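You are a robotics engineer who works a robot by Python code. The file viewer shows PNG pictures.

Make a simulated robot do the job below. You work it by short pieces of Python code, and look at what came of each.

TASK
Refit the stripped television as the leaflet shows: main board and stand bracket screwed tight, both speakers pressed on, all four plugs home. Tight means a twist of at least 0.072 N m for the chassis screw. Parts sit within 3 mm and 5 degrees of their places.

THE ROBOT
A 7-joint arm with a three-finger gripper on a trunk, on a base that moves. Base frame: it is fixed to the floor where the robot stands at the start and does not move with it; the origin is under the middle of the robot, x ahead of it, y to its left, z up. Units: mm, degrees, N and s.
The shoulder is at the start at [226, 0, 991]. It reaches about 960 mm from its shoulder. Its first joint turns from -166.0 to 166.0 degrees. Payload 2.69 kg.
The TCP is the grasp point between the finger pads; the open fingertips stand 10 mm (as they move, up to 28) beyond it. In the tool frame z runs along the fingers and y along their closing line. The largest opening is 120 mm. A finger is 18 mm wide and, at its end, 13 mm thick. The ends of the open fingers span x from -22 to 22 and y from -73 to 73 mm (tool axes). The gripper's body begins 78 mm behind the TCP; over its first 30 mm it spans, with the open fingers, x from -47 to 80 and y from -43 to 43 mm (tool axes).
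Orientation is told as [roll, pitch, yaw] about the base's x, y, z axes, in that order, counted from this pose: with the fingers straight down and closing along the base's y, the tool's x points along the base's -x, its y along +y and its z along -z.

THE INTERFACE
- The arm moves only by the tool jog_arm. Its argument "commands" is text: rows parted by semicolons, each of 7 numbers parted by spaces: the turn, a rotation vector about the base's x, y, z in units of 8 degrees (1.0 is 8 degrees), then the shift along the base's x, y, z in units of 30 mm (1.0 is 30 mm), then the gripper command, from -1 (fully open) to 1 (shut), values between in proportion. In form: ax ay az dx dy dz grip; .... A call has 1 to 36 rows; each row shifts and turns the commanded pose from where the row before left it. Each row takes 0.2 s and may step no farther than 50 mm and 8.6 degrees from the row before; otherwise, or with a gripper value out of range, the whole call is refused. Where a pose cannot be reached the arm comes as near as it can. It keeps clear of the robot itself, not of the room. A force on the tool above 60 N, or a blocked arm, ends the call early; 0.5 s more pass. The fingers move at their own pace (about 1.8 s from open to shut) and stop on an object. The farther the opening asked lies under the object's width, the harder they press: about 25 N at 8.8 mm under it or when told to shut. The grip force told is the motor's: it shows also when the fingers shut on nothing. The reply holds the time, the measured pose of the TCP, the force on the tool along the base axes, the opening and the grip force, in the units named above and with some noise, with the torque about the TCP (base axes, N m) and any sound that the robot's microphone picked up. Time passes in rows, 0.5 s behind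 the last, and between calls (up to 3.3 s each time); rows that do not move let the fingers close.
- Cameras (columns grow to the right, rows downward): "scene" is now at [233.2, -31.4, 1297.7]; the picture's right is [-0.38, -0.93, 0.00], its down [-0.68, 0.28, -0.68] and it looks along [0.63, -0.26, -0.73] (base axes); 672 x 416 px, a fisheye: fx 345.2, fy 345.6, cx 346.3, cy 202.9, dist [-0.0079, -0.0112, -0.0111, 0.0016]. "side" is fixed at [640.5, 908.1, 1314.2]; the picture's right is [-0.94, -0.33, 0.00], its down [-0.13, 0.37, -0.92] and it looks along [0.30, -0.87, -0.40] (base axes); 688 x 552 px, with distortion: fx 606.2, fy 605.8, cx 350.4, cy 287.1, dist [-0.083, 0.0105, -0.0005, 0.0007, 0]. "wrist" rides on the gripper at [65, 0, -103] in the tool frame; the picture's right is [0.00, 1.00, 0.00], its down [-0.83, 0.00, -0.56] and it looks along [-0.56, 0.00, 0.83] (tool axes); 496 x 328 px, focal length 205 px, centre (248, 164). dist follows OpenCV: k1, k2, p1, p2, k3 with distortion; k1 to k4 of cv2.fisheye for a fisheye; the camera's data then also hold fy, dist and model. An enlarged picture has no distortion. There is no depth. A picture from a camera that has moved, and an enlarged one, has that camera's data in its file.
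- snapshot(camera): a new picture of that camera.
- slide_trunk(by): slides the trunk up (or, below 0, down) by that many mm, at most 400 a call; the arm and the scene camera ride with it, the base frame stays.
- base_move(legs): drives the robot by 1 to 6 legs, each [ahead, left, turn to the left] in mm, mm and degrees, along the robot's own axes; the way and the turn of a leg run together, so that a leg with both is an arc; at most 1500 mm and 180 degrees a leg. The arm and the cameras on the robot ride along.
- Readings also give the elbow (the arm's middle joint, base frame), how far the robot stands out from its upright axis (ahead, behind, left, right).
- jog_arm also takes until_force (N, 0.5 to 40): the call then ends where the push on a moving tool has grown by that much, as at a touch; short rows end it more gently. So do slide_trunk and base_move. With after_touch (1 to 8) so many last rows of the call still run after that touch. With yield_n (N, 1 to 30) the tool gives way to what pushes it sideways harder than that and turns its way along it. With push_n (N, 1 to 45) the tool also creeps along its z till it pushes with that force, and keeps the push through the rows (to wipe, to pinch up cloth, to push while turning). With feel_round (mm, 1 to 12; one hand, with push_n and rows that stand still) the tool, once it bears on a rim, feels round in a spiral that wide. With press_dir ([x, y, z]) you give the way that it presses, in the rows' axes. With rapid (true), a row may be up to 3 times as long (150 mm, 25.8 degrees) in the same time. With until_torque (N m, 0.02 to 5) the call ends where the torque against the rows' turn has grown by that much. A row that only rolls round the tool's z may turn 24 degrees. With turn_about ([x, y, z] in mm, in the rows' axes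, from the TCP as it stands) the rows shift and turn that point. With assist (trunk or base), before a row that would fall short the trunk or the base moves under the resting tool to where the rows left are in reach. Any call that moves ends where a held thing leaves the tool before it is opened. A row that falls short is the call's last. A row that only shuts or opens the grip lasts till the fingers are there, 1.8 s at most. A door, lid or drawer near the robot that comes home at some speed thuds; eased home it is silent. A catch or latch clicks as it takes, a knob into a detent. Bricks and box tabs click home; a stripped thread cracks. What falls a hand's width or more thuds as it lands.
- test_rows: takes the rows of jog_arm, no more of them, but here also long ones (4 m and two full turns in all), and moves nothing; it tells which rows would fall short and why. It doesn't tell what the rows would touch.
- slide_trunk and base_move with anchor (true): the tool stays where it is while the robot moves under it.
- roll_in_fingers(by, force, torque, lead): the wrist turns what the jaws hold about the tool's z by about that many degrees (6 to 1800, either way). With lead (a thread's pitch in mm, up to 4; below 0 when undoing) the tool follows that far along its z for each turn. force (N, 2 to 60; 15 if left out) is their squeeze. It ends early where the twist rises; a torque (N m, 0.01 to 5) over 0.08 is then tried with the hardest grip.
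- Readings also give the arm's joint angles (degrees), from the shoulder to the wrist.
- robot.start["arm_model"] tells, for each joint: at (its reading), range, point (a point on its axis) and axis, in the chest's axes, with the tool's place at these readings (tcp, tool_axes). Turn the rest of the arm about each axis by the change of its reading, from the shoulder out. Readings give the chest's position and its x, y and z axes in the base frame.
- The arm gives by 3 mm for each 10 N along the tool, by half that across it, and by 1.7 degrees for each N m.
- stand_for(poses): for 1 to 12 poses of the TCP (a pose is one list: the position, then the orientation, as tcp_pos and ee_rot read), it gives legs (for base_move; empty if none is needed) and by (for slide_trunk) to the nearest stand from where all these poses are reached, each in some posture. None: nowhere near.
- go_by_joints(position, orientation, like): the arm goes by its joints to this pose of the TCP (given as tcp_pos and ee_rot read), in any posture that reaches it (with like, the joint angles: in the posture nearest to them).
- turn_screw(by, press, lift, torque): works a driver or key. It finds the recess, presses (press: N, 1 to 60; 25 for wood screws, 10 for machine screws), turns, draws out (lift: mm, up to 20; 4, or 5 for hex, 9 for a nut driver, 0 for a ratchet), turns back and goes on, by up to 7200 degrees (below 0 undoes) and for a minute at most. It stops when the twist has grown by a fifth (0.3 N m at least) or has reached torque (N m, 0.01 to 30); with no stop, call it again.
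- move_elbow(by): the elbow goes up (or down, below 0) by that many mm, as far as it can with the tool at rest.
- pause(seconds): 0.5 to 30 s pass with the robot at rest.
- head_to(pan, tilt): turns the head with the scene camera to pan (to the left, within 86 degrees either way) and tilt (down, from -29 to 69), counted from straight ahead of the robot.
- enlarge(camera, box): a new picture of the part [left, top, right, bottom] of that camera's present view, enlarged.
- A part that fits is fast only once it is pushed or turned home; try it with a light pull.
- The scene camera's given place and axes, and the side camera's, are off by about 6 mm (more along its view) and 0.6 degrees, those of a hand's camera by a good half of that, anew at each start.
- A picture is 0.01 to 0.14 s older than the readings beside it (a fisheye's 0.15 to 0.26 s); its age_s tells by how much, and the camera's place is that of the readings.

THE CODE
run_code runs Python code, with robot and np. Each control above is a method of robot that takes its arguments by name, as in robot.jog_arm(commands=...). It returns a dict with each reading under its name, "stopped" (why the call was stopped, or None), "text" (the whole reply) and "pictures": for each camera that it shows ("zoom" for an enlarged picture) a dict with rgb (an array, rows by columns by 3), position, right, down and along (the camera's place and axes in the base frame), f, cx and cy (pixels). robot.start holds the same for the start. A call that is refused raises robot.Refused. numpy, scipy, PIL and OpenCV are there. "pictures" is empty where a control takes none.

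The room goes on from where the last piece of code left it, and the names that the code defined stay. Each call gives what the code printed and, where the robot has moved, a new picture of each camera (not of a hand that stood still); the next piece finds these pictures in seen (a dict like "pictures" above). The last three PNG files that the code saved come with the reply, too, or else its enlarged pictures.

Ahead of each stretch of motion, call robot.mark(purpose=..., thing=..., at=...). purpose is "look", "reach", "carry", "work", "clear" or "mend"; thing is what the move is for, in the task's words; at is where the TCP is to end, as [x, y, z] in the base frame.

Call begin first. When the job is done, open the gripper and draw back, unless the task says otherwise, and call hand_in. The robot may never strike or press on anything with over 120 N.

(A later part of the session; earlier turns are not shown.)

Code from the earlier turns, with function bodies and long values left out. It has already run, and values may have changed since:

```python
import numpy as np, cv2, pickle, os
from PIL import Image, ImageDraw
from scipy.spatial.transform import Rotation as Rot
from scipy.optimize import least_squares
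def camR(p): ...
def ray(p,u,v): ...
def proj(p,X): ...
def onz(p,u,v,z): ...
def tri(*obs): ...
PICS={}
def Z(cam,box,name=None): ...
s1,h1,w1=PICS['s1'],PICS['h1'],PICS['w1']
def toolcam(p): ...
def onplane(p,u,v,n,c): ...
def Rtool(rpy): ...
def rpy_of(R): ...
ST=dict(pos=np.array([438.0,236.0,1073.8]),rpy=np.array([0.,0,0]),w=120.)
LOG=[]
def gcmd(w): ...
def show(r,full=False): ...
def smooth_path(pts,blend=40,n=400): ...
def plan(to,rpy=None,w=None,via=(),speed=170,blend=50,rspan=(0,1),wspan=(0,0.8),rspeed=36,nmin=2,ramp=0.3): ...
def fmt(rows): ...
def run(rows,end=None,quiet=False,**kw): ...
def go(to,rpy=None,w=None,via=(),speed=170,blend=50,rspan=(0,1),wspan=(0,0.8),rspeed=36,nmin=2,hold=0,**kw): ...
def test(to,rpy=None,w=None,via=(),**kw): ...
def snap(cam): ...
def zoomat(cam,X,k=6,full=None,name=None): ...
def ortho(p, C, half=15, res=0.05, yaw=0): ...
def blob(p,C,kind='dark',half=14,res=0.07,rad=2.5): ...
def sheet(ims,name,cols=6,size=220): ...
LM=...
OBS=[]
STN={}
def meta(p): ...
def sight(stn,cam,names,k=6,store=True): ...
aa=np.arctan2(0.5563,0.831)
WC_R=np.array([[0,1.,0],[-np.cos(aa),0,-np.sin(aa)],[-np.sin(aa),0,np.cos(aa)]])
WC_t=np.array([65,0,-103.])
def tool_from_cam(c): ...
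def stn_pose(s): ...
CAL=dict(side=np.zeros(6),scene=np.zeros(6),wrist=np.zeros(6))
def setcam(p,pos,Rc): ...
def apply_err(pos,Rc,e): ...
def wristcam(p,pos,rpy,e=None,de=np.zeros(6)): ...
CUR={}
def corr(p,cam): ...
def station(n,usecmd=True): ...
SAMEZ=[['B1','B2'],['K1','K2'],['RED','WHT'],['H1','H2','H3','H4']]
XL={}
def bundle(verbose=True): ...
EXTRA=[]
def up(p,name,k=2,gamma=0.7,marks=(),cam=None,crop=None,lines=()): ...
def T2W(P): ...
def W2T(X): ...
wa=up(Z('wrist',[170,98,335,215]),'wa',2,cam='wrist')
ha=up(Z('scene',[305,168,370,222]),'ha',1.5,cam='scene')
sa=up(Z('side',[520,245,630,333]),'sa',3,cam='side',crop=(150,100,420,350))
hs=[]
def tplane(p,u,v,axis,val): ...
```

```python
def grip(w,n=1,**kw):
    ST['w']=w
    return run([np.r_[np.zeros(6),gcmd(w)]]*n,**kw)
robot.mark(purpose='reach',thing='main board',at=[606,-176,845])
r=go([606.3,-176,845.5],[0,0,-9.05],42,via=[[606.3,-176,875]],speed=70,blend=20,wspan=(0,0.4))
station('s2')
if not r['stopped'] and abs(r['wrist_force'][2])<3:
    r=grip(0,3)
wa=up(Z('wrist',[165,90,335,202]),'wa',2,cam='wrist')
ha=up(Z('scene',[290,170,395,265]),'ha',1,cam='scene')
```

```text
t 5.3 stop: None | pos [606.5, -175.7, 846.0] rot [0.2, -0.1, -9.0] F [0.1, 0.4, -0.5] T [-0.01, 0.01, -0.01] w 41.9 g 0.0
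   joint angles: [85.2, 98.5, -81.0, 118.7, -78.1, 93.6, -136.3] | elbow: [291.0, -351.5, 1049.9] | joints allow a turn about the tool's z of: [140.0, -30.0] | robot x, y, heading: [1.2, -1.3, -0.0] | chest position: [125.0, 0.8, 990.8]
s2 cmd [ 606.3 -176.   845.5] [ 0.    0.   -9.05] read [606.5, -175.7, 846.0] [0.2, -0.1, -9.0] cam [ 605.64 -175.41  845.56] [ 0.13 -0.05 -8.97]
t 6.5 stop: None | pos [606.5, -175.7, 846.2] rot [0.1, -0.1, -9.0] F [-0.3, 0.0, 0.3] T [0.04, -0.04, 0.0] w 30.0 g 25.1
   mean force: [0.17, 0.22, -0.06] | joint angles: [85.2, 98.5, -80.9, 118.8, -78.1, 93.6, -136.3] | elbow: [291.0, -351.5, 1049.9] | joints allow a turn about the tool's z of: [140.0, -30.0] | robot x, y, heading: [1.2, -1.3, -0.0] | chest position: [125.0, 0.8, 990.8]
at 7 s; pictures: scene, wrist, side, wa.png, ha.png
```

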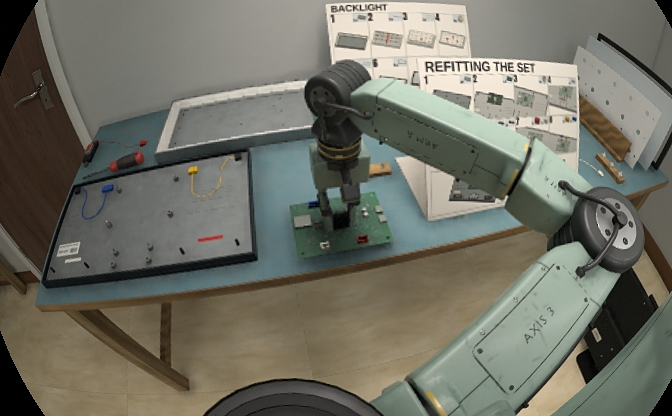

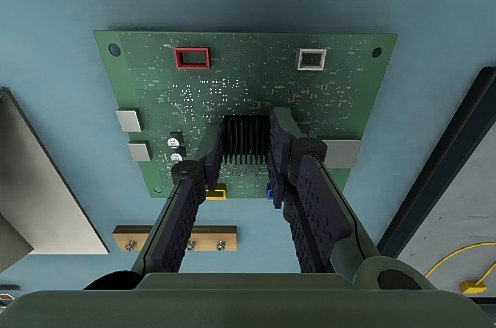

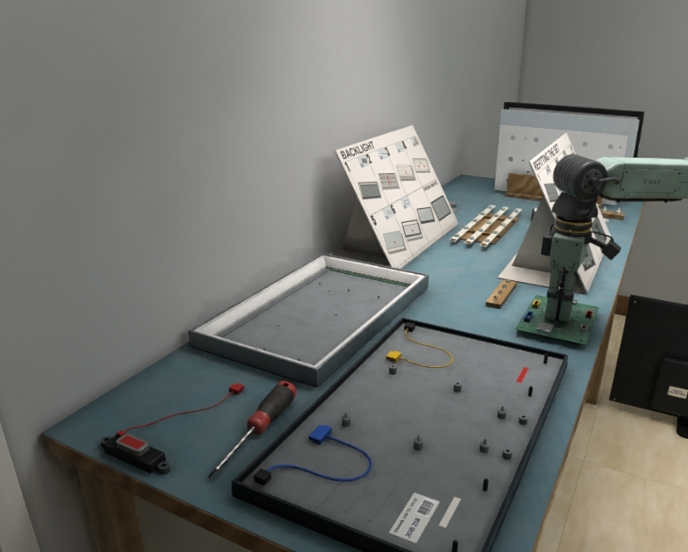

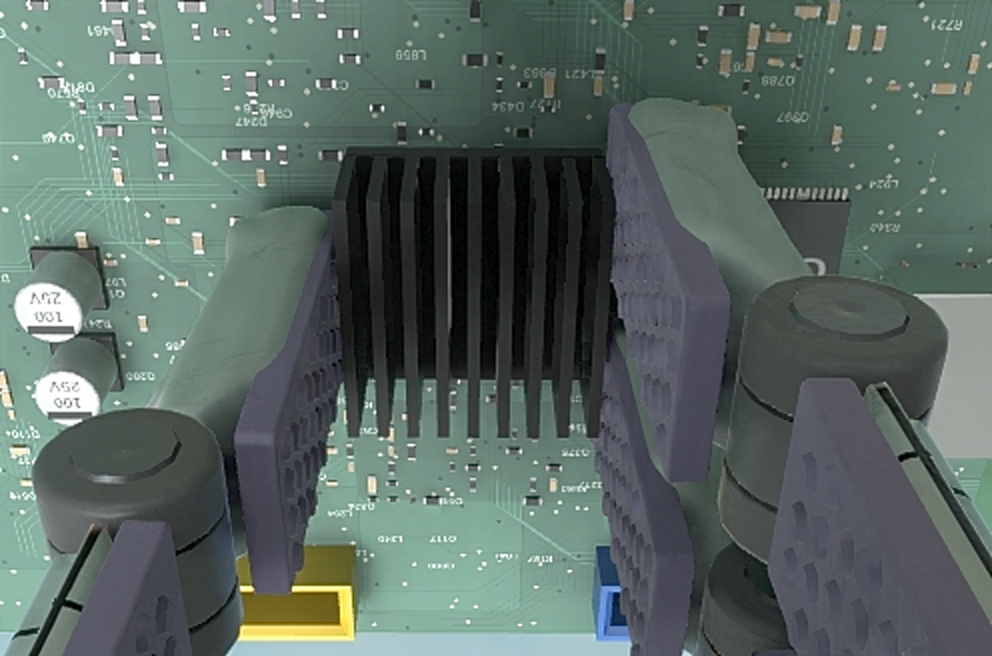

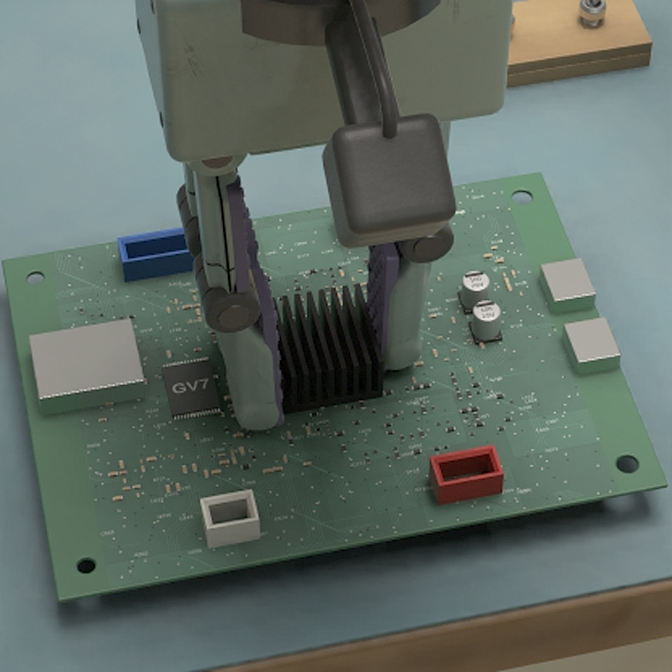

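```python
station('s2')
for i in '1234': LM['G'+i]=(XL['H'+i].copy(),'nongreen')
SAMEZ.append(['G1','G2','G3','G4'])
vs=sight('s2','scene',['G1','G2','G3','G4'])+sight('s2','side',['G1','G2','G3','G4'])+sight('s2','wrist',['G1','G2','G4'])
bundle()
YAW=-9.05; U=np.array([np.cos(np.radians(YAW)),np.sin(np.radians(YAW)),0]); V=np.array([-U[1],U[0],0]); EZ=np.array([0,0,1.])
BC=(XL['B1']+XL['B2'])/2+76*V; print('board seat',BC)
G=np.mean([XL['G'+i] for i in '1234'],0); print('board now',G,W2T(G))
out=[BC+a*61*U+b*85*V for a,b in [(1,1),(1,-1),(-1,-1),(-1,1),(1,1)]]
up(Z('side',[290,310,500,478]),'sa',1.5,cam='side',lines=[out],marks=[BC+53*U+76*V,BC-53*U+76*V])
up(Z('scene',[70,140,240,260]),'ha',1.5,cam='scene',lines=[out],marks=[BC+53*U+76*V,BC-53*U+76*V])
print(tri((corr(s1,'side'),51,152),(corr(h1,'scene'),243,138)),tri((corr(s1,'side'),262,219),(corr(h1,'scene'),179,285)),BC+53*U+76*V,BC-53*U+76*V)
print('post',tri((corr(s1,'side'),589,77),(corr(h1,'scene'),563,381)))
```

```text
s2 cmd [ 606.3 -176.   845.5] [ 0.    0.   -9.05] read [606.5, -175.7, 846.2] [0.1, -0.1, -9.0] cam [ 605.62 -175.33  845.72] [ 0.12 -0.1  -8.96]
s2 scene G1 [ 646.69 -259.92  812.39] 6.13
s2 scene G2 [ 541.87 -243.21  812.39] 6.14
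s2 scene G3 [ 670.65 -109.71  812.4 ] 5.21
s2 scene G4 [565.8  -93.06 812.39] 5.02
s2 side G1 [ 646.66 -259.96  812.39] 6.27
s2 side G2 [ 541.93 -243.06  812.39] 6.21
s2 side G3 [ 670.67 -109.82  812.4 ] 5.4
s2 side G4 [565.89 -93.06 812.39] 5.31
s2 wrist G1 [ 646.29 -259.85  812.39] 6.05
s2 wrist G2 [ 541.41 -243.14  812.39] 6.13
s2 wrist G4 [565.35 -92.72 812.39] 4.97
side [-1.89 -0.95 -1.98 -0.15 -0.08  0.05] +- [2.64 2.42 2.91 0.06 0.09 0.08]
scene [ 1.51 -0.75 -0.88  0.03  0.37 -0.19] +- [1.84 2.02 2.49 0.1  0.09 0.09]
wrist [-0.32 -0.59  0.69  0.08  0.42 -0.25] +- [1.84 1.75 2.58 0.11 0.1  0.1 ]
s0 [ 0.16  0.03 -0.09  0.01  0.01  0.09]
s1 [-0.41  0.05  0.13  0.02  0.01 -0.02]
s2 [ 0.22 -0.07 -0.07 -0.01 -0.01 -0.  ]
B1 [848.61 118.64 827.09] +- [2.35 2.16 2.43]
B2 [743.85 135.34 827.08] +- [2.24 2.08 2.42]
G1 [ 646.2  -259.72  812.6 ] +- [2.17 2.02 2.43]
G2 [ 541.51 -243.    812.59] +- [2.08 1.95 2.43]
G3 [ 670.23 -109.62  812.6 ] +- [2.16 2.01 2.43]
G4 [565.48 -92.92 812.6 ] +- [2.08 1.93 2.42]
H1 [ 646.27 -259.43  812.6 ] +- [2.17 2.02 2.43]
H2 [ 541.6  -242.77  812.6 ] +- [2.09 1.95 2.43]
H3 [ 670.29 -109.39  812.6 ] +- [2.17 2.01 2.43]
H4 [565.51 -92.74 812.6 ] +- [2.09 1.93 2.42]
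K1 [643.59 186.72 824.91] +- [2.17 2.01 2.4 ]
K2 [656.56 267.85 824.93] +- [2.22 2.05 2.4 ]
RED [654.66  59.23 815.35] +- [2.16 2.   2.42]
WHT [706.72 385.53 815.35] +- [2.33 2.15 2.42]
rms 0.027368341414492764 cost 4.690150861756987 []
board seat [808.19 202.04 827.08]
board now [ 605.85 -176.32  812.6 ] [ 0.45 -0.68 33.13]
(array([873.39, 268.67, 834.75]), [0.05, 0.05]) (array([768.14, 285.57, 834.74]), [0.11, 0.11]) [872.48 268.76 827.08] [767.8  285.43 827.08]
post (array([639.64, 114.95, 832.03]), [0.25, 0.25])
at 7 s; pictures: sa.png, ha.png
```

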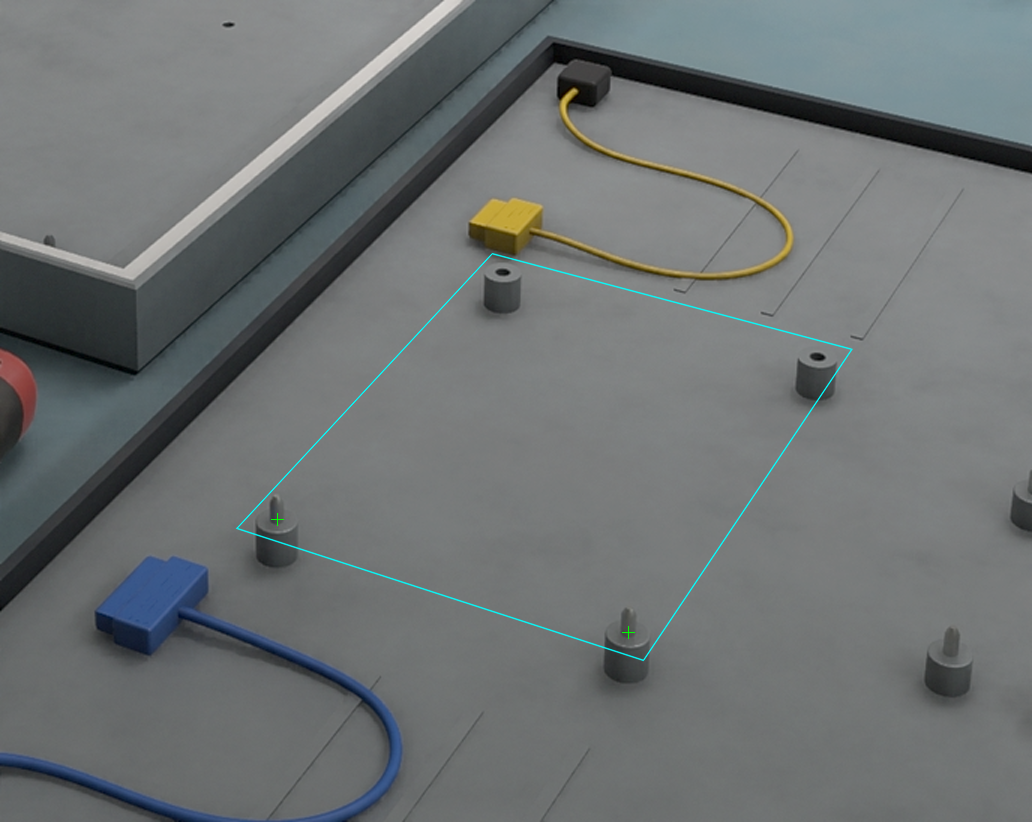

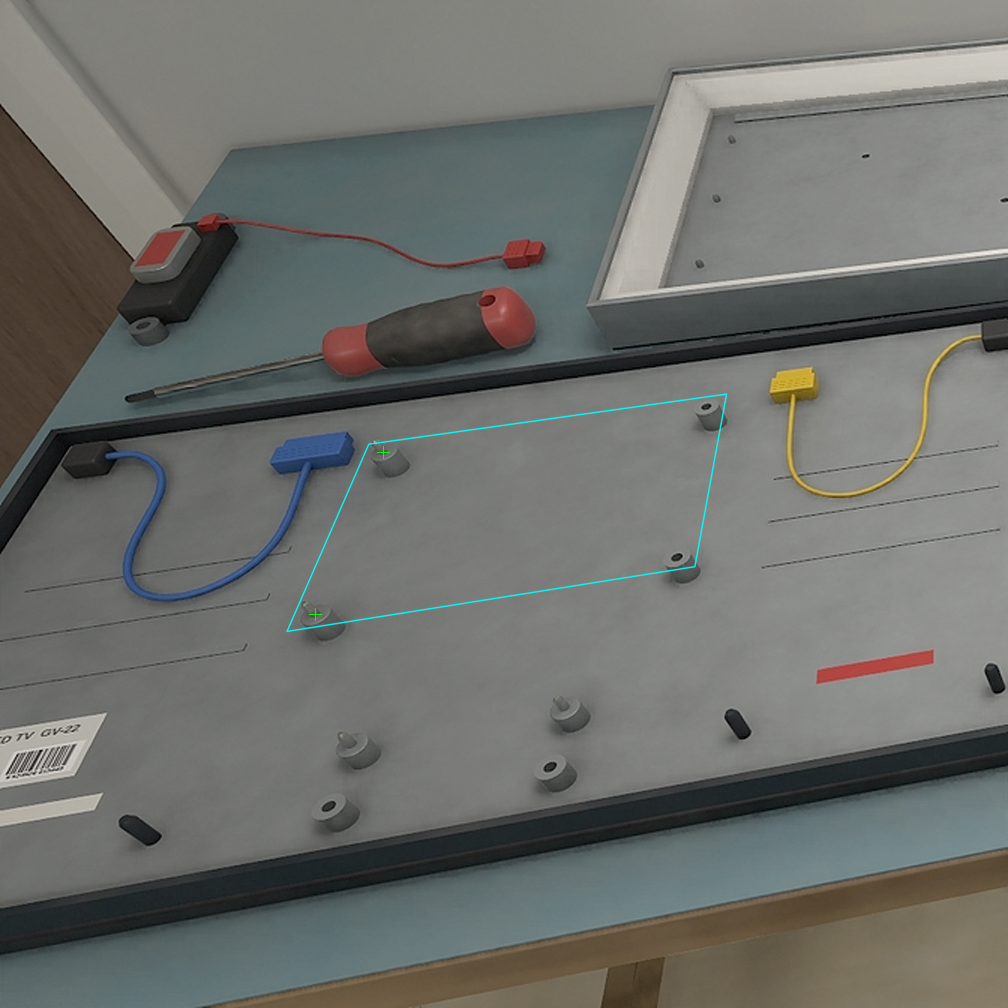

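```python
T=BC+0.45*U+0.68*V
robot.mark(purpose='carry',thing='main board',at=[T[0],T[1],862])
r=go([T[0],T[1],873],[0,0,-9.05],via=[[606.3,-176,915],[T[0],T[1],915]],speed=170,blend=35,hold=1)
station('s3')
off=T2W([0.45,-0.68,33.13])-G
for i in '1234': LM['F'+i]=(XL['G'+i]+off,'nongreen')
vs=sight('s3','side',['F1','F2','F3','F4'])+sight('s3','wrist',['F1','F2','F4'])
sheet(vs,'sheet.png',cols=7,size=190)
```

```text
t 11.0 stop: None | pos [806.9, 202.8, 872.5] rot [0.1, -0.1, -9.0] F [0.0, -0.6, -1.0] T [0.0, 0.01, -0.03] w 30.0 g 25.3
   joint angles: [17.2, 104.4, -91.6, 71.3, -75.9, 92.9, -116.5] | elbow: [570.5, -68.6, 1081.1] | joints allow a turn about the tool's z of: [290.0, -50.0] | robot x, y, heading: [1.2, -1.3, -0.0] | chest position: [125.0, 0.8, 990.3]
s3 cmd [808.74 202.64 873.  ] [ 0.    0.   -9.05] read [806.9, 202.8, 872.5] [0.1, -0.1, -9.0] cam [808.18 203.11 871.98] [ 0.13 -0.07 -8.85]
s3 side F1 [848.15 107.97 839.36] 6.2
s3 side F2 [743.26 135.51 839.35] 6.17
s3 side F3 [872.02 269.14 839.37] 5.17
s3 side F4 [767.23 285.91 839.36] 5.11
s3 wrist F1 [847.76 118.87 839.36] 6.11
s3 wrist F2 [743.09 135.6  839.35] 6.01
s3 wrist F4 [766.91 285.7  839.36] 4.96
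at 11 s; pictures: scene, wrist, side, sheet.png
```

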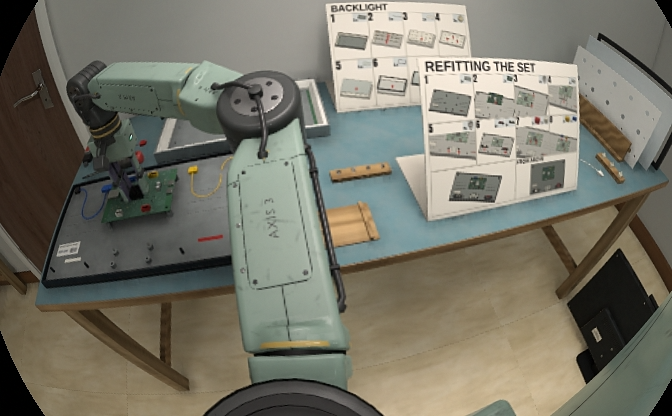

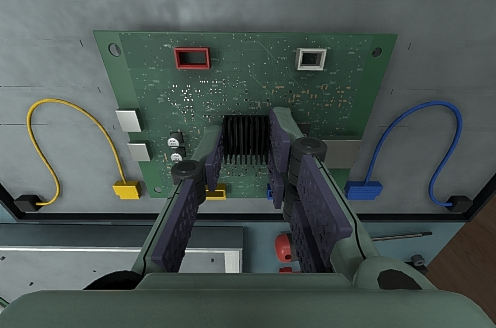

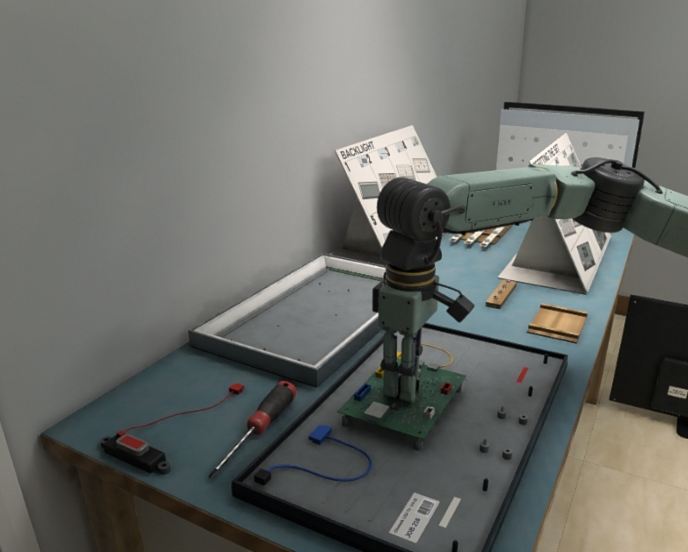

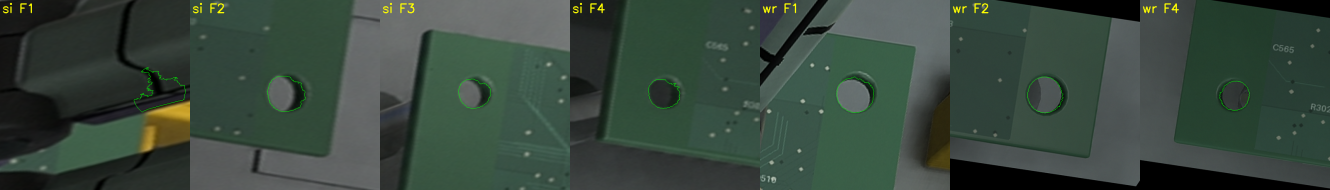

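```python
def drop(stn,cam,name): OBS[:]=[o for o in OBS if not(o['stn']==stn and o['cam']==cam and o['name']==name)]
drop('s3','side','F1')
PICS['plugsY']=corr(Z('wrist',[90,160,172,215]),'wrist'); PICS['plugsB']=corr(Z('wrist',[325,160,407,215]),'wrist')
r=go(ST['pos']+[0.55,-0.25,-12],via=[ST['pos']+[0.55,-0.25,-2.5]],speed=10,blend=1,until_force=5,hold=2)
station('s4')
off=T2W([0.45,-0.68,33.13])-G
for i in '1234': LM['E'+i]=(XL['G'+i]+off,'nongreen')
vs=sight('s4','side',['E2'],store=False)+sight('s4','wrist',['E1','E2'],store=False)+sight('s4','scene',['E1','E2'],store=False)
sheet(vs,'sheet.png',cols=5,size=250)
up(Z('side',[330,365,470,465]),'sa',1.5,cam='side')
```

```text
t 13.4 stop: None | pos [807.7, 203.5, 861.6] rot [0.2, 0.0, -8.7] F [-2.2, -0.1, -0.6] T [-0.02, 0.04, 0.16] w 30.0 g 24.9
   mean force: [-3.01, 0.35, -0.79] | joint angles: [17.1, 103.5, -92.1, 71.4, -76.4, 92.2, -116.9] | elbow: [568.3, -71.7, 1074.1] | joints allow a turn about the tool's z of: [300.0, -50.0] | robot x, y, heading: [1.2, -1.3, -0.0] | chest position: [124.9, 0.8, 990.3]
s4 cmd [809.29 202.39 861.  ] [ 0.    0.   -9.05] read [807.7, 203.5, 861.6] [0.2, 0.0, -8.7] cam [808.89 202.93 860.55] [ 0.14 -0.04 -8.6 ]
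s4 side E2 [745.19 133.84 827.91] 6.46
s4 wrist E1 [848.74 119.11 827.92] 6.18
s4 wrist E2 [743.98 135.44 827.91] 6.08
s4 scene E1 [850.43 118.99 827.92] 6.0
s4 scene E2 [745.52 135.11 827.91] 5.96
at 13 s; pictures: scene, wrist, side, sheet.png, sa.png
```

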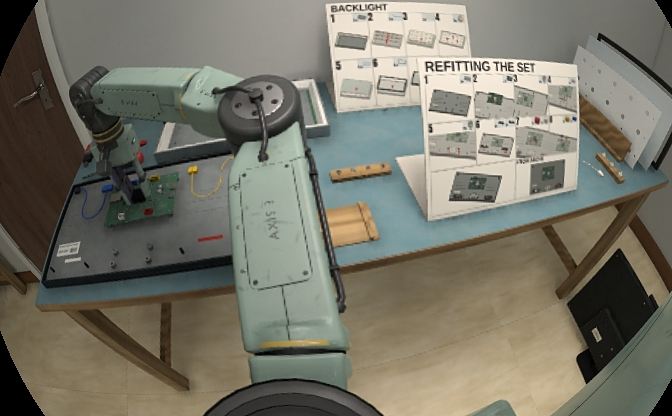

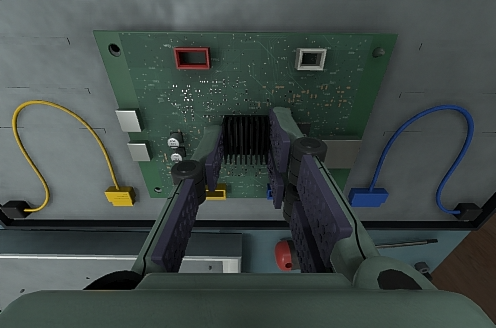

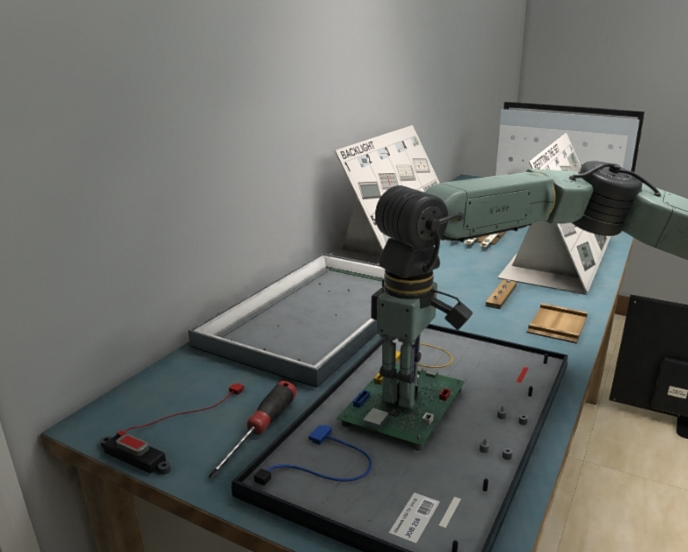

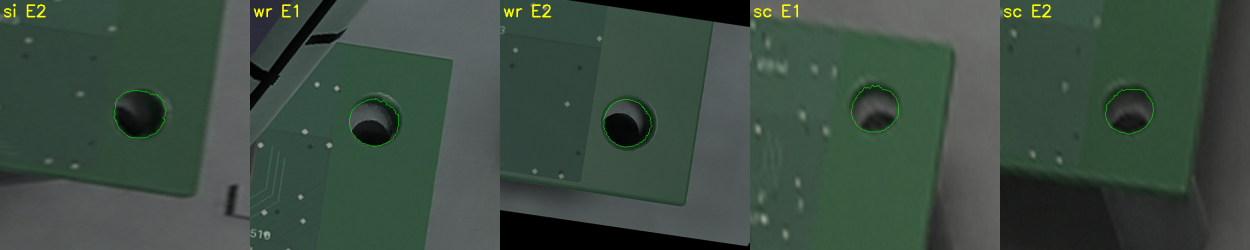

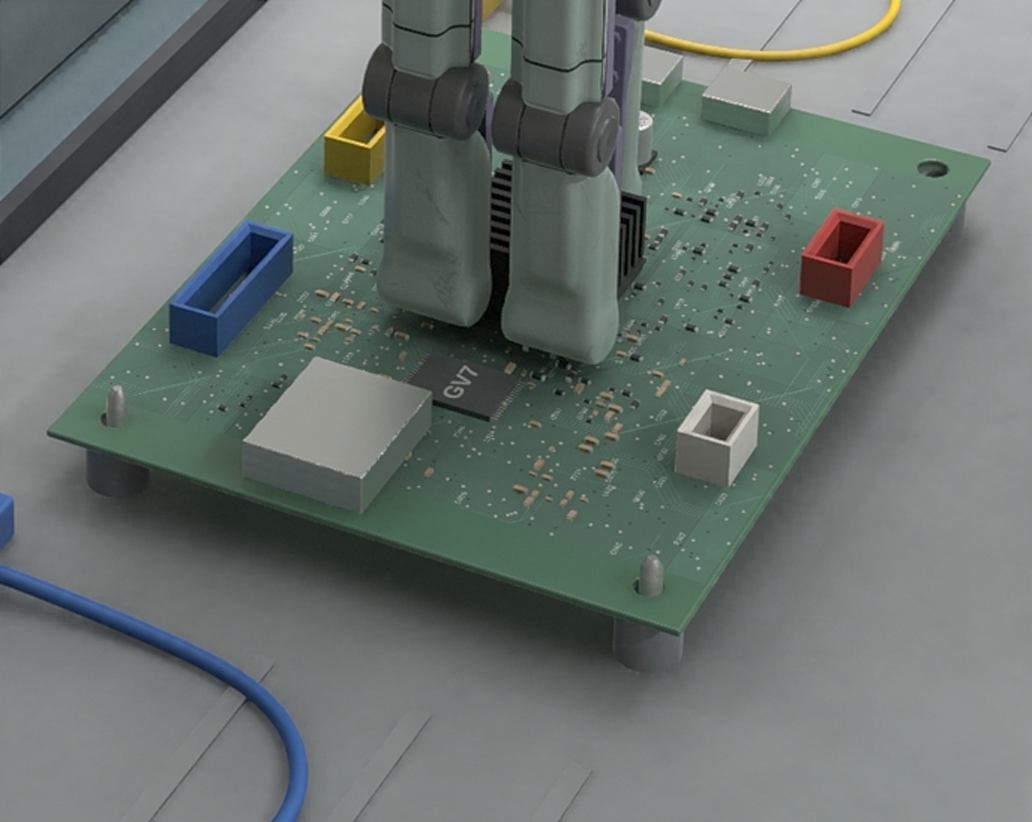

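```python
def locate(n,cams=('side','scene'),C=None,kind=None,vis=None):
    C=np.array(LM[n][0] if C is None else C,float); kind=kind or LM[n][1]; obs=[]
    for cam in cams:
        p=corr(zoomat(cam,C,6 if kind not in('red','white') else 4,corr(snap(cam),cam)),cam)
        X,d,v=blob(p,C,kind,half={'dark':10,'nongreen':12}.get(kind,42),res=0.07 if kind in('dark','nongreen') else 0.15,rad=2.5 if kind=='dark' else 3.1)
        obs.append((p,*proj(p,X)))
        if vis is not None: vis.append(v)
    return tri(*obs)
print('K1',locate('K1'),XL['K1']); print('E2',locate('E2'),XL['B2'])
r=go(ST['pos']+[-0.8,0.15,-0.4],speed=5,hold=3)
station('s4')
vs=[]; X,e=locate('E2',vis=vs); print('E2',X,e,XL['B2'])
LM['E1']=(np.r_[XL['B1'][:2],X[2]],'nongreen'); LM['E2']=(X,'nongreen')
vs+=sight('s4','wrist',['E1','E2'],store=False)+sight('s4','scene',['E1'],store=False); print(XL['B1'])
sheet(vs,'sheet.png',cols=5,size=250)
```

```text
K1 (array([643.62, 186.74, 825.  ]), [0.04, 0.04]) [643.59 186.72 824.91]
E2 (array([744.98, 134.9 , 828.5 ]), [0.07, 0.07]) [743.85 135.34 827.08]
t 14.5 stop: None | pos [807.4, 203.4, 861.5] rot [0.1, -0.2, -9.0] F [-1.6, -0.6, 1.3] T [-0.07, -0.09, 0.11] w 30.0 g 24.7
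   mean force: [-1.47, 0.21, 1.48] | joint angles: [17.2, 103.6, -92.1, 71.6, -76.5, 92.1, -116.6] | elbow: [568.3, -71.7, 1074.1] | joints allow a turn about the tool's z of: [300.0, -50.0] | robot x, y, heading: [1.2, -1.3, -0.0] | chest position: [124.8, 0.8, 990.3]
s4 cmd [808.49 202.54 860.6 ] [ 0.    0.   -9.05] read [807.4, 203.4, 861.5] [0.1, -0.2, -9.0] cam [808.25 203.51 862.2 ] [ 0.16 -0.09 -8.72]
E2 [744.69 134.87 828.18] [0.03, 0.03] [743.85 135.34 827.08]
s4 wrist E1 [848.15 119.04 828.18] 6.22
s4 wrist E2 [743.27 135.73 828.18] 6.09
s4 scene E1 [849.83 118.69 828.18] 6.06
[848.61 118.64 827.09]
at 15 s; pictures: scene, wrist, side, sheet.png
```

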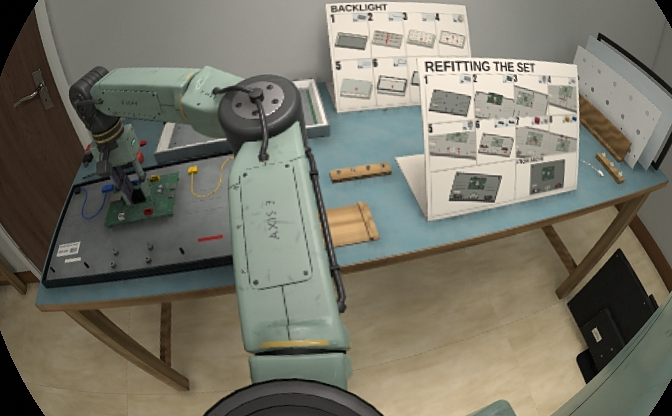

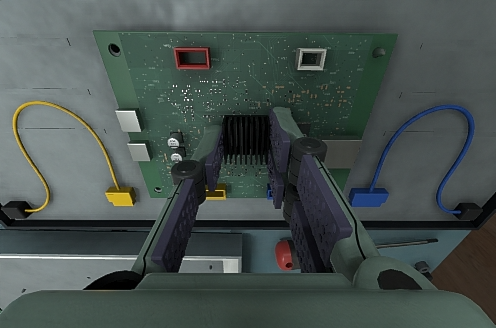

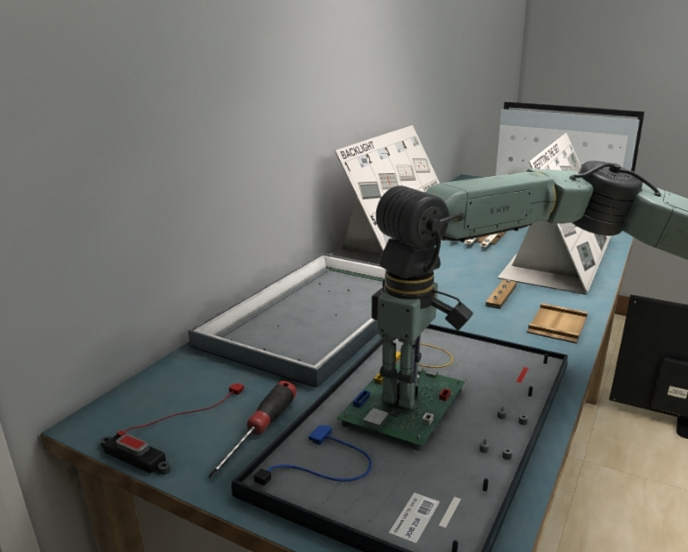

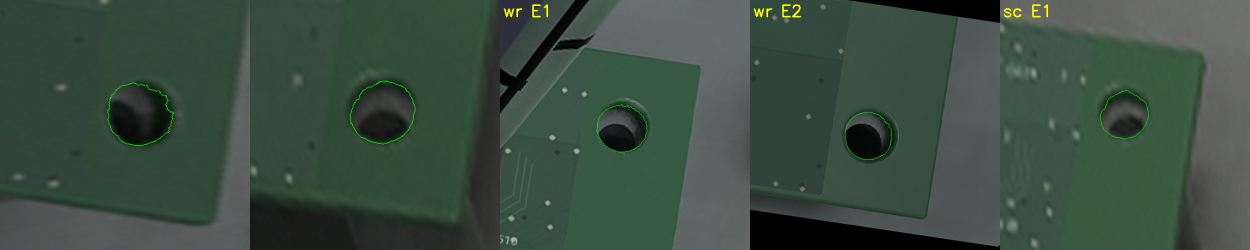

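```python
r=go(ST['pos']+[-0.8,0.3,0.3],speed=5,hold=3)
station('s4')
vs=[]; X,e=locate('E2',vis=vs); print('E2',X,e,XL['B2'])
LM['E1']=(np.r_[XL['B1'][:2],X[2]],'nongreen'); LM['E2']=(X,'nongreen')
vs+=sight('s4','wrist',['E1','E2'],store=False)+sight('s4','scene',['E1'],store=False); print(XL['B1'])
sheet(vs,'sheet.png',cols=5,size=250)
```

```text
t 15.6 stop: None | pos [807.4, 203.4, 861.4] rot [0.2, -0.2, -9.0] F [-0.1, -0.8, 2.5] T [0.0, -0.03, 0.1] w 30.0 g 25.1
   mean force: [-1.42, -0.81, 2.01] | joint angles: [17.3, 103.6, -92.1, 71.7, -76.6, 92.0, -116.5] | elbow: [568.3, -71.7, 1074.1] | joints allow a turn about the tool's z of: [300.0, -50.0] | robot x, y, heading: [1.2, -1.3, -0.0] | chest position: [124.8, 0.7, 990.3]
s4 cmd [807.69 202.84 860.9 ] [ 0.    0.   -9.05] read [807.4, 203.4, 861.4] [0.2, -0.2, -9.0] cam [808.16 203.44 862.18] [ 0.17 -0.15 -8.77]
E2 [744.62 135.   828.26] [0.01, 0.01] [743.85 135.34 827.08]
s4 wrist E1 [847.77 119.22 828.26] 6.1
s4 wrist E2 [742.98 135.86 828.26] 6.07
s4 scene E1 [849.66 118.69 828.26] 6.01
[848.61 118.64 827.09]
at 16 s; pictures: scene, wrist, side, sheet.png
```

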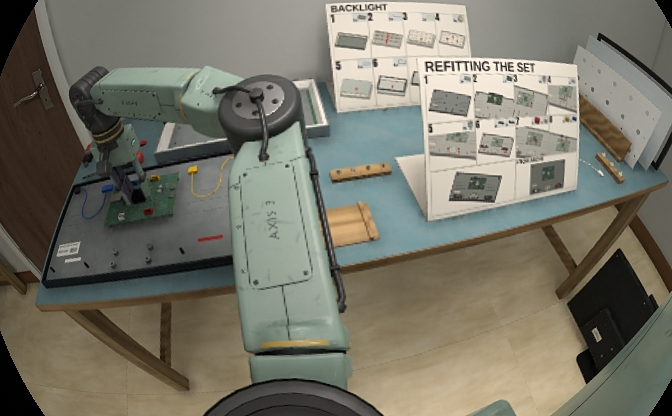

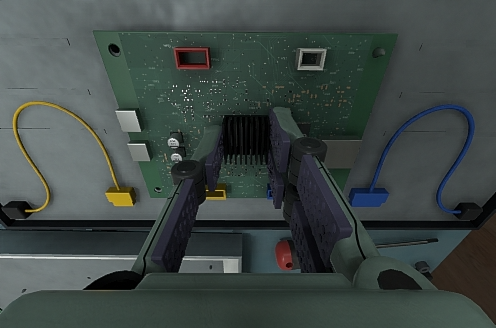

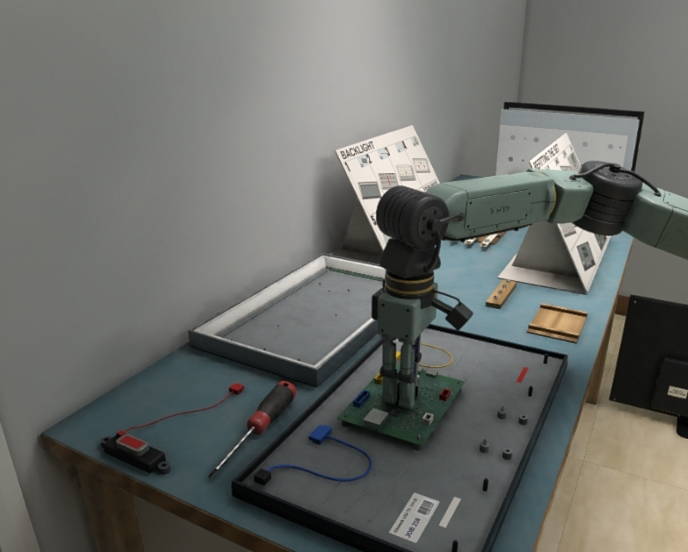

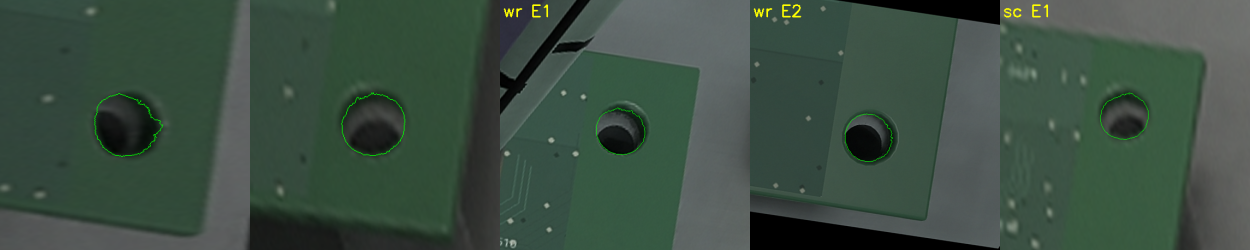

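```python
r=go(ST['pos']+[-0.8,0.2,0.3],speed=5,hold=3)
station('s4')
vs=[]; X,e=locate('E2',vis=vs); print('E2',X,e,XL['B2'])
LM['E1']=(np.r_[XL['B1'][:2],X[2]],'nongreen'); LM['E2']=(X,'nongreen')
vs+=sight('s4','wrist',['E1','E2'],store=False)+sight('s4','scene',['E1'],store=False); print(XL['B1'])
sheet(vs,'sheet.png',cols=5,size=250)
```

```text
t 16.7 stop: None | pos [807.3, 203.5, 861.4] rot [0.1, -0.2, -9.1] F [0.3, -0.2, -0.6] T [0.04, -0.07, 0.03] w 30.0 g 25.2
   mean force: [-0.47, -0.29, 0.18] | joint angles: [17.3, 103.6, -92.1, 71.8, -76.5, 92.0, -116.4] | elbow: [568.3, -71.7, 1074.1] | joints allow a turn about the tool's z of: [300.0, -50.0] | robot x, y, heading: [1.2, -1.3, -0.0] | chest position: [125.0, 0.8, 990.3]
s4 cmd [806.89 203.04 861.2 ] [ 0.    0.   -9.05] read [807.3, 203.5, 861.4] [0.1, -0.2, -9.1] cam [808.13 203.48 862.16] [ 0.17 -0.14 -8.83]
E2 [744.56 135.13 828.24] [0.02, 0.02] [743.85 135.34 827.08]
s4 wrist E1 [847.53 119.16 828.24] 6.14
s4 wrist E2 [742.6  135.9  828.24] 6.13
s4 scene E1 [849.55 118.72 828.24] 6.0
[848.61 118.64 827.09]
at 17 s; pictures: scene, wrist, side, sheet.png
```

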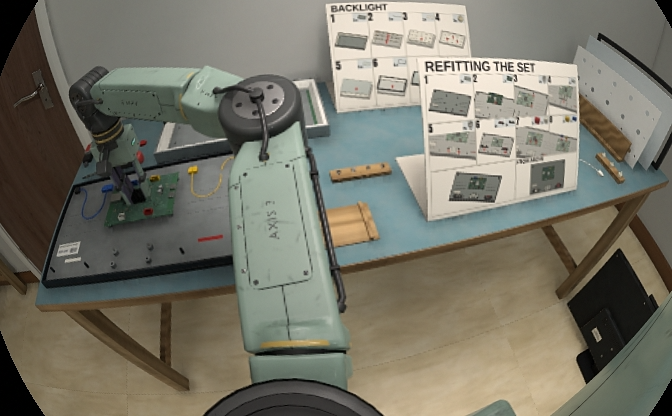

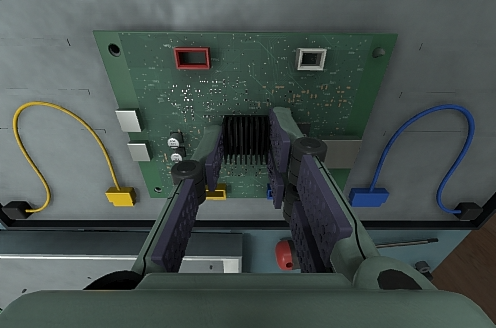

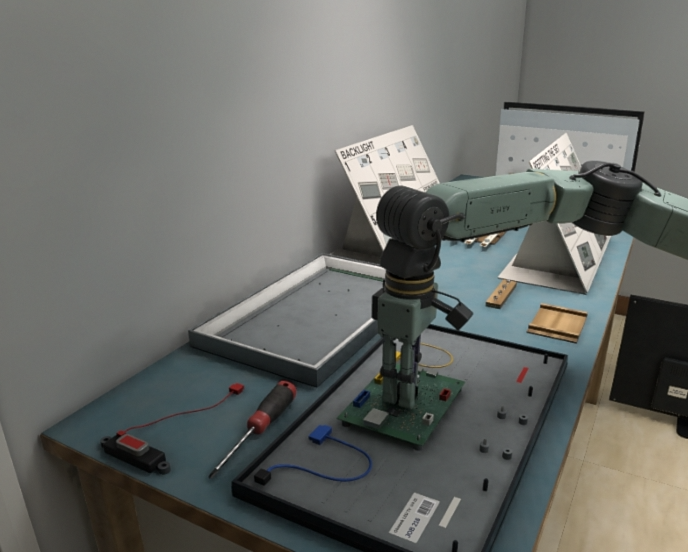

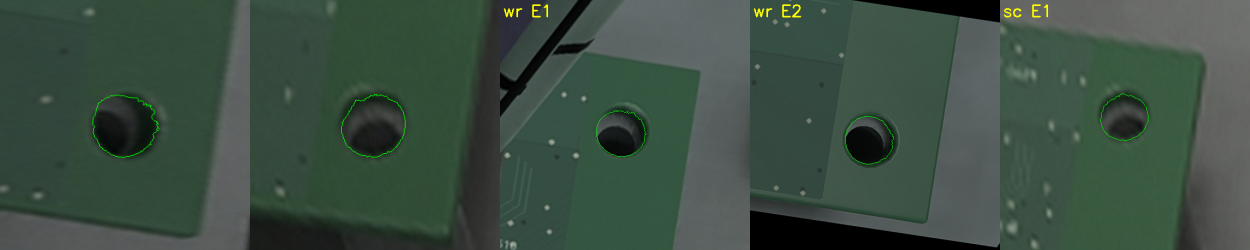

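```python
r=go(ST['pos']+[-1.1,0.15,0.1],speed=5,hold=3)
station('s4')
vs=[]; X,e=locate('E2',vis=vs); print('E2',X,e,XL['B2'])
LM['E1']=(np.r_[XL['B1'][:2],X[2]],'nongreen'); LM['E2']=(X,'nongreen')
vs+=sight('s4','wrist',['E1','E2'],store=False)+sight('s4','scene',['E1'],store=False); print(XL['B1'])
sheet(vs,'sheet.png',cols=5,size=250)
```

```text
t 17.8 stop: None | pos [806.0, 203.0, 860.9] rot [0.1, -0.2, -9.3] F [1.8, 0.0, 0.2] T [-0.21, 0.1, -0.17] w 30.0 g 25.5
   mean force: [1.2, -0.22, -0.18] | joint angles: [17.4, 103.7, -92.1, 72.2, -76.5, 92.0, -115.9] | elbow: [569.4, -66.3, 1074.4] | joints allow a turn about the tool's z of: [290.0, -50.0] | robot x, y, heading: [1.2, -1.3, -0.0] | chest position: [125.1, 0.8, 990.3]
s4 cmd [805.79 203.19 861.3 ] [ 0.    0.   -9.05] read [806.0, 203.0, 860.9] [0.1, -0.2, -9.3] cam [806.93 203.06 861.01] [ 0.18 -0.27 -9.01]
E2 [742.92 135.75 828.3 ] [0.03, 0.03] [743.85 135.34 827.08]
s4 wrist E1 [845.72 119.18 828.3 ] 6.15
s4 wrist E2 [741.26 136.16 828.3 ] 6.09
s4 scene E1 [847.92 118.91 828.3 ] 5.97
[848.61 118.64 827.09]
at 18 s; pictures: scene, wrist, side, sheet.png
```

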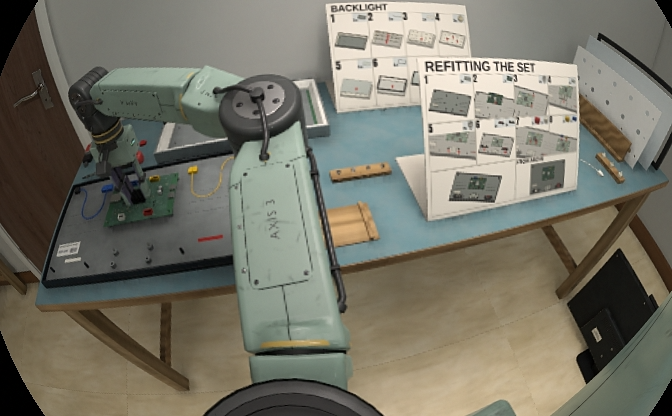

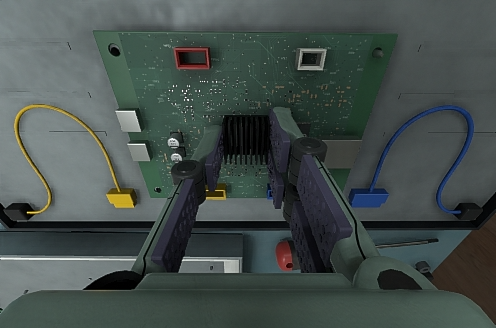

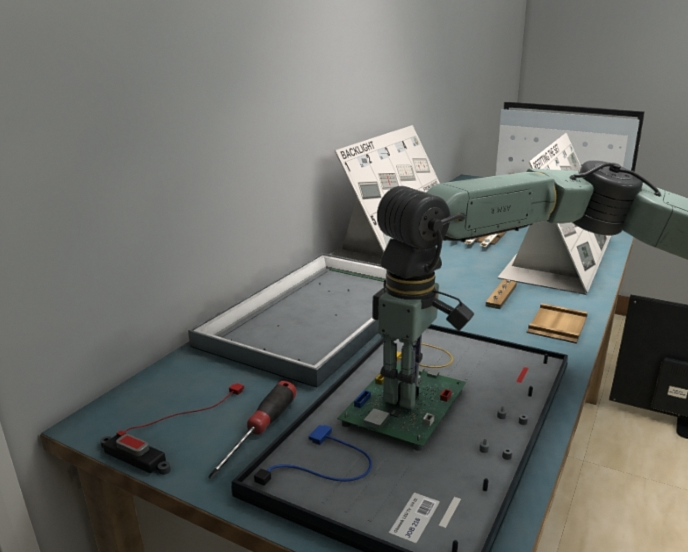

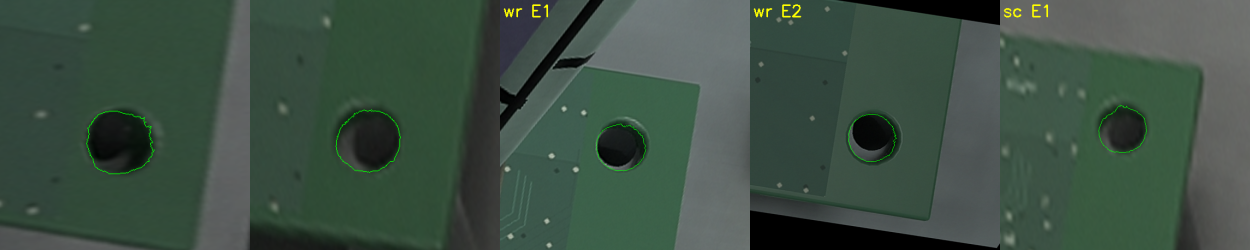

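```python
def circ(C,r,n=32,ax=None):
    t=np.linspace(0,2*np.pi,n+1); return np.array(C)+r*np.c_[np.cos(t),np.sin(t),0*t]
s3=corr(PICS['s3'],'side'); h3=corr(PICS['h3'],'scene')
SC=[]
for a,b in [((229,331),(172,313)),((290,254),(282,297)),((347,179),(389,281)),((402,107),(495,265))]:
    X,e=tri((s3,*a),(h3,*b)); SC.append(X); print(X,e)
for nm,a,b in [('blockFLtop',(93,405),(106,310)),('blockNLtop',(294,447),(124,377)),('blockNLbot',(290,513),(126,404))]:
    print(nm,tri((s3,*a),(h3,*b)))
def screwlines(X): return [circ(X,3.2),circ(X-1.3*EZ,4.6),circ(X-4.6*EZ,4.6),circ(X-8.6*EZ,2.5)]
L=sum([screwlines(X) for X in SC[1::2]],[])
up(PICS['s3'],'sa',2.5,cam='side',lines=L,crop=(170,80,470,410))
up(PICS['h3'],'ha',2.5,cam='scene',lines=L,crop=(130,230,530,370))
p=corr(Z('wrist',[80,15,410,233]),'wrist')
im,Gd=ortho(p,np.r_[BC[:2]+[-2.5,0.7],828.5],(70,95),0.2,YAW); Image.fromarray(im).save('o.png')
```

```text
[ 730.27 -222.91  818.32] [0.24, 0.24]
[ 725.1  -254.78  818.1 ] [0.22, 0.22]
[ 720.07 -286.27  818.12] [0.3, 0.3]
[ 715.04 -317.91  818.12] [0.34, 0.34]
blockFLtop (array([ 747.31, -208.93,  809.92]), [0.26, 0.26])
blockNLtop (array([ 718.17, -203.53,  810.33]), [0.05, 0.05])
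blockNLbot (array([ 717.8 , -203.74,  799.84]), [0.15, 0.15])
at 18 s; pictures: sa.png, ha.png, o.png
```

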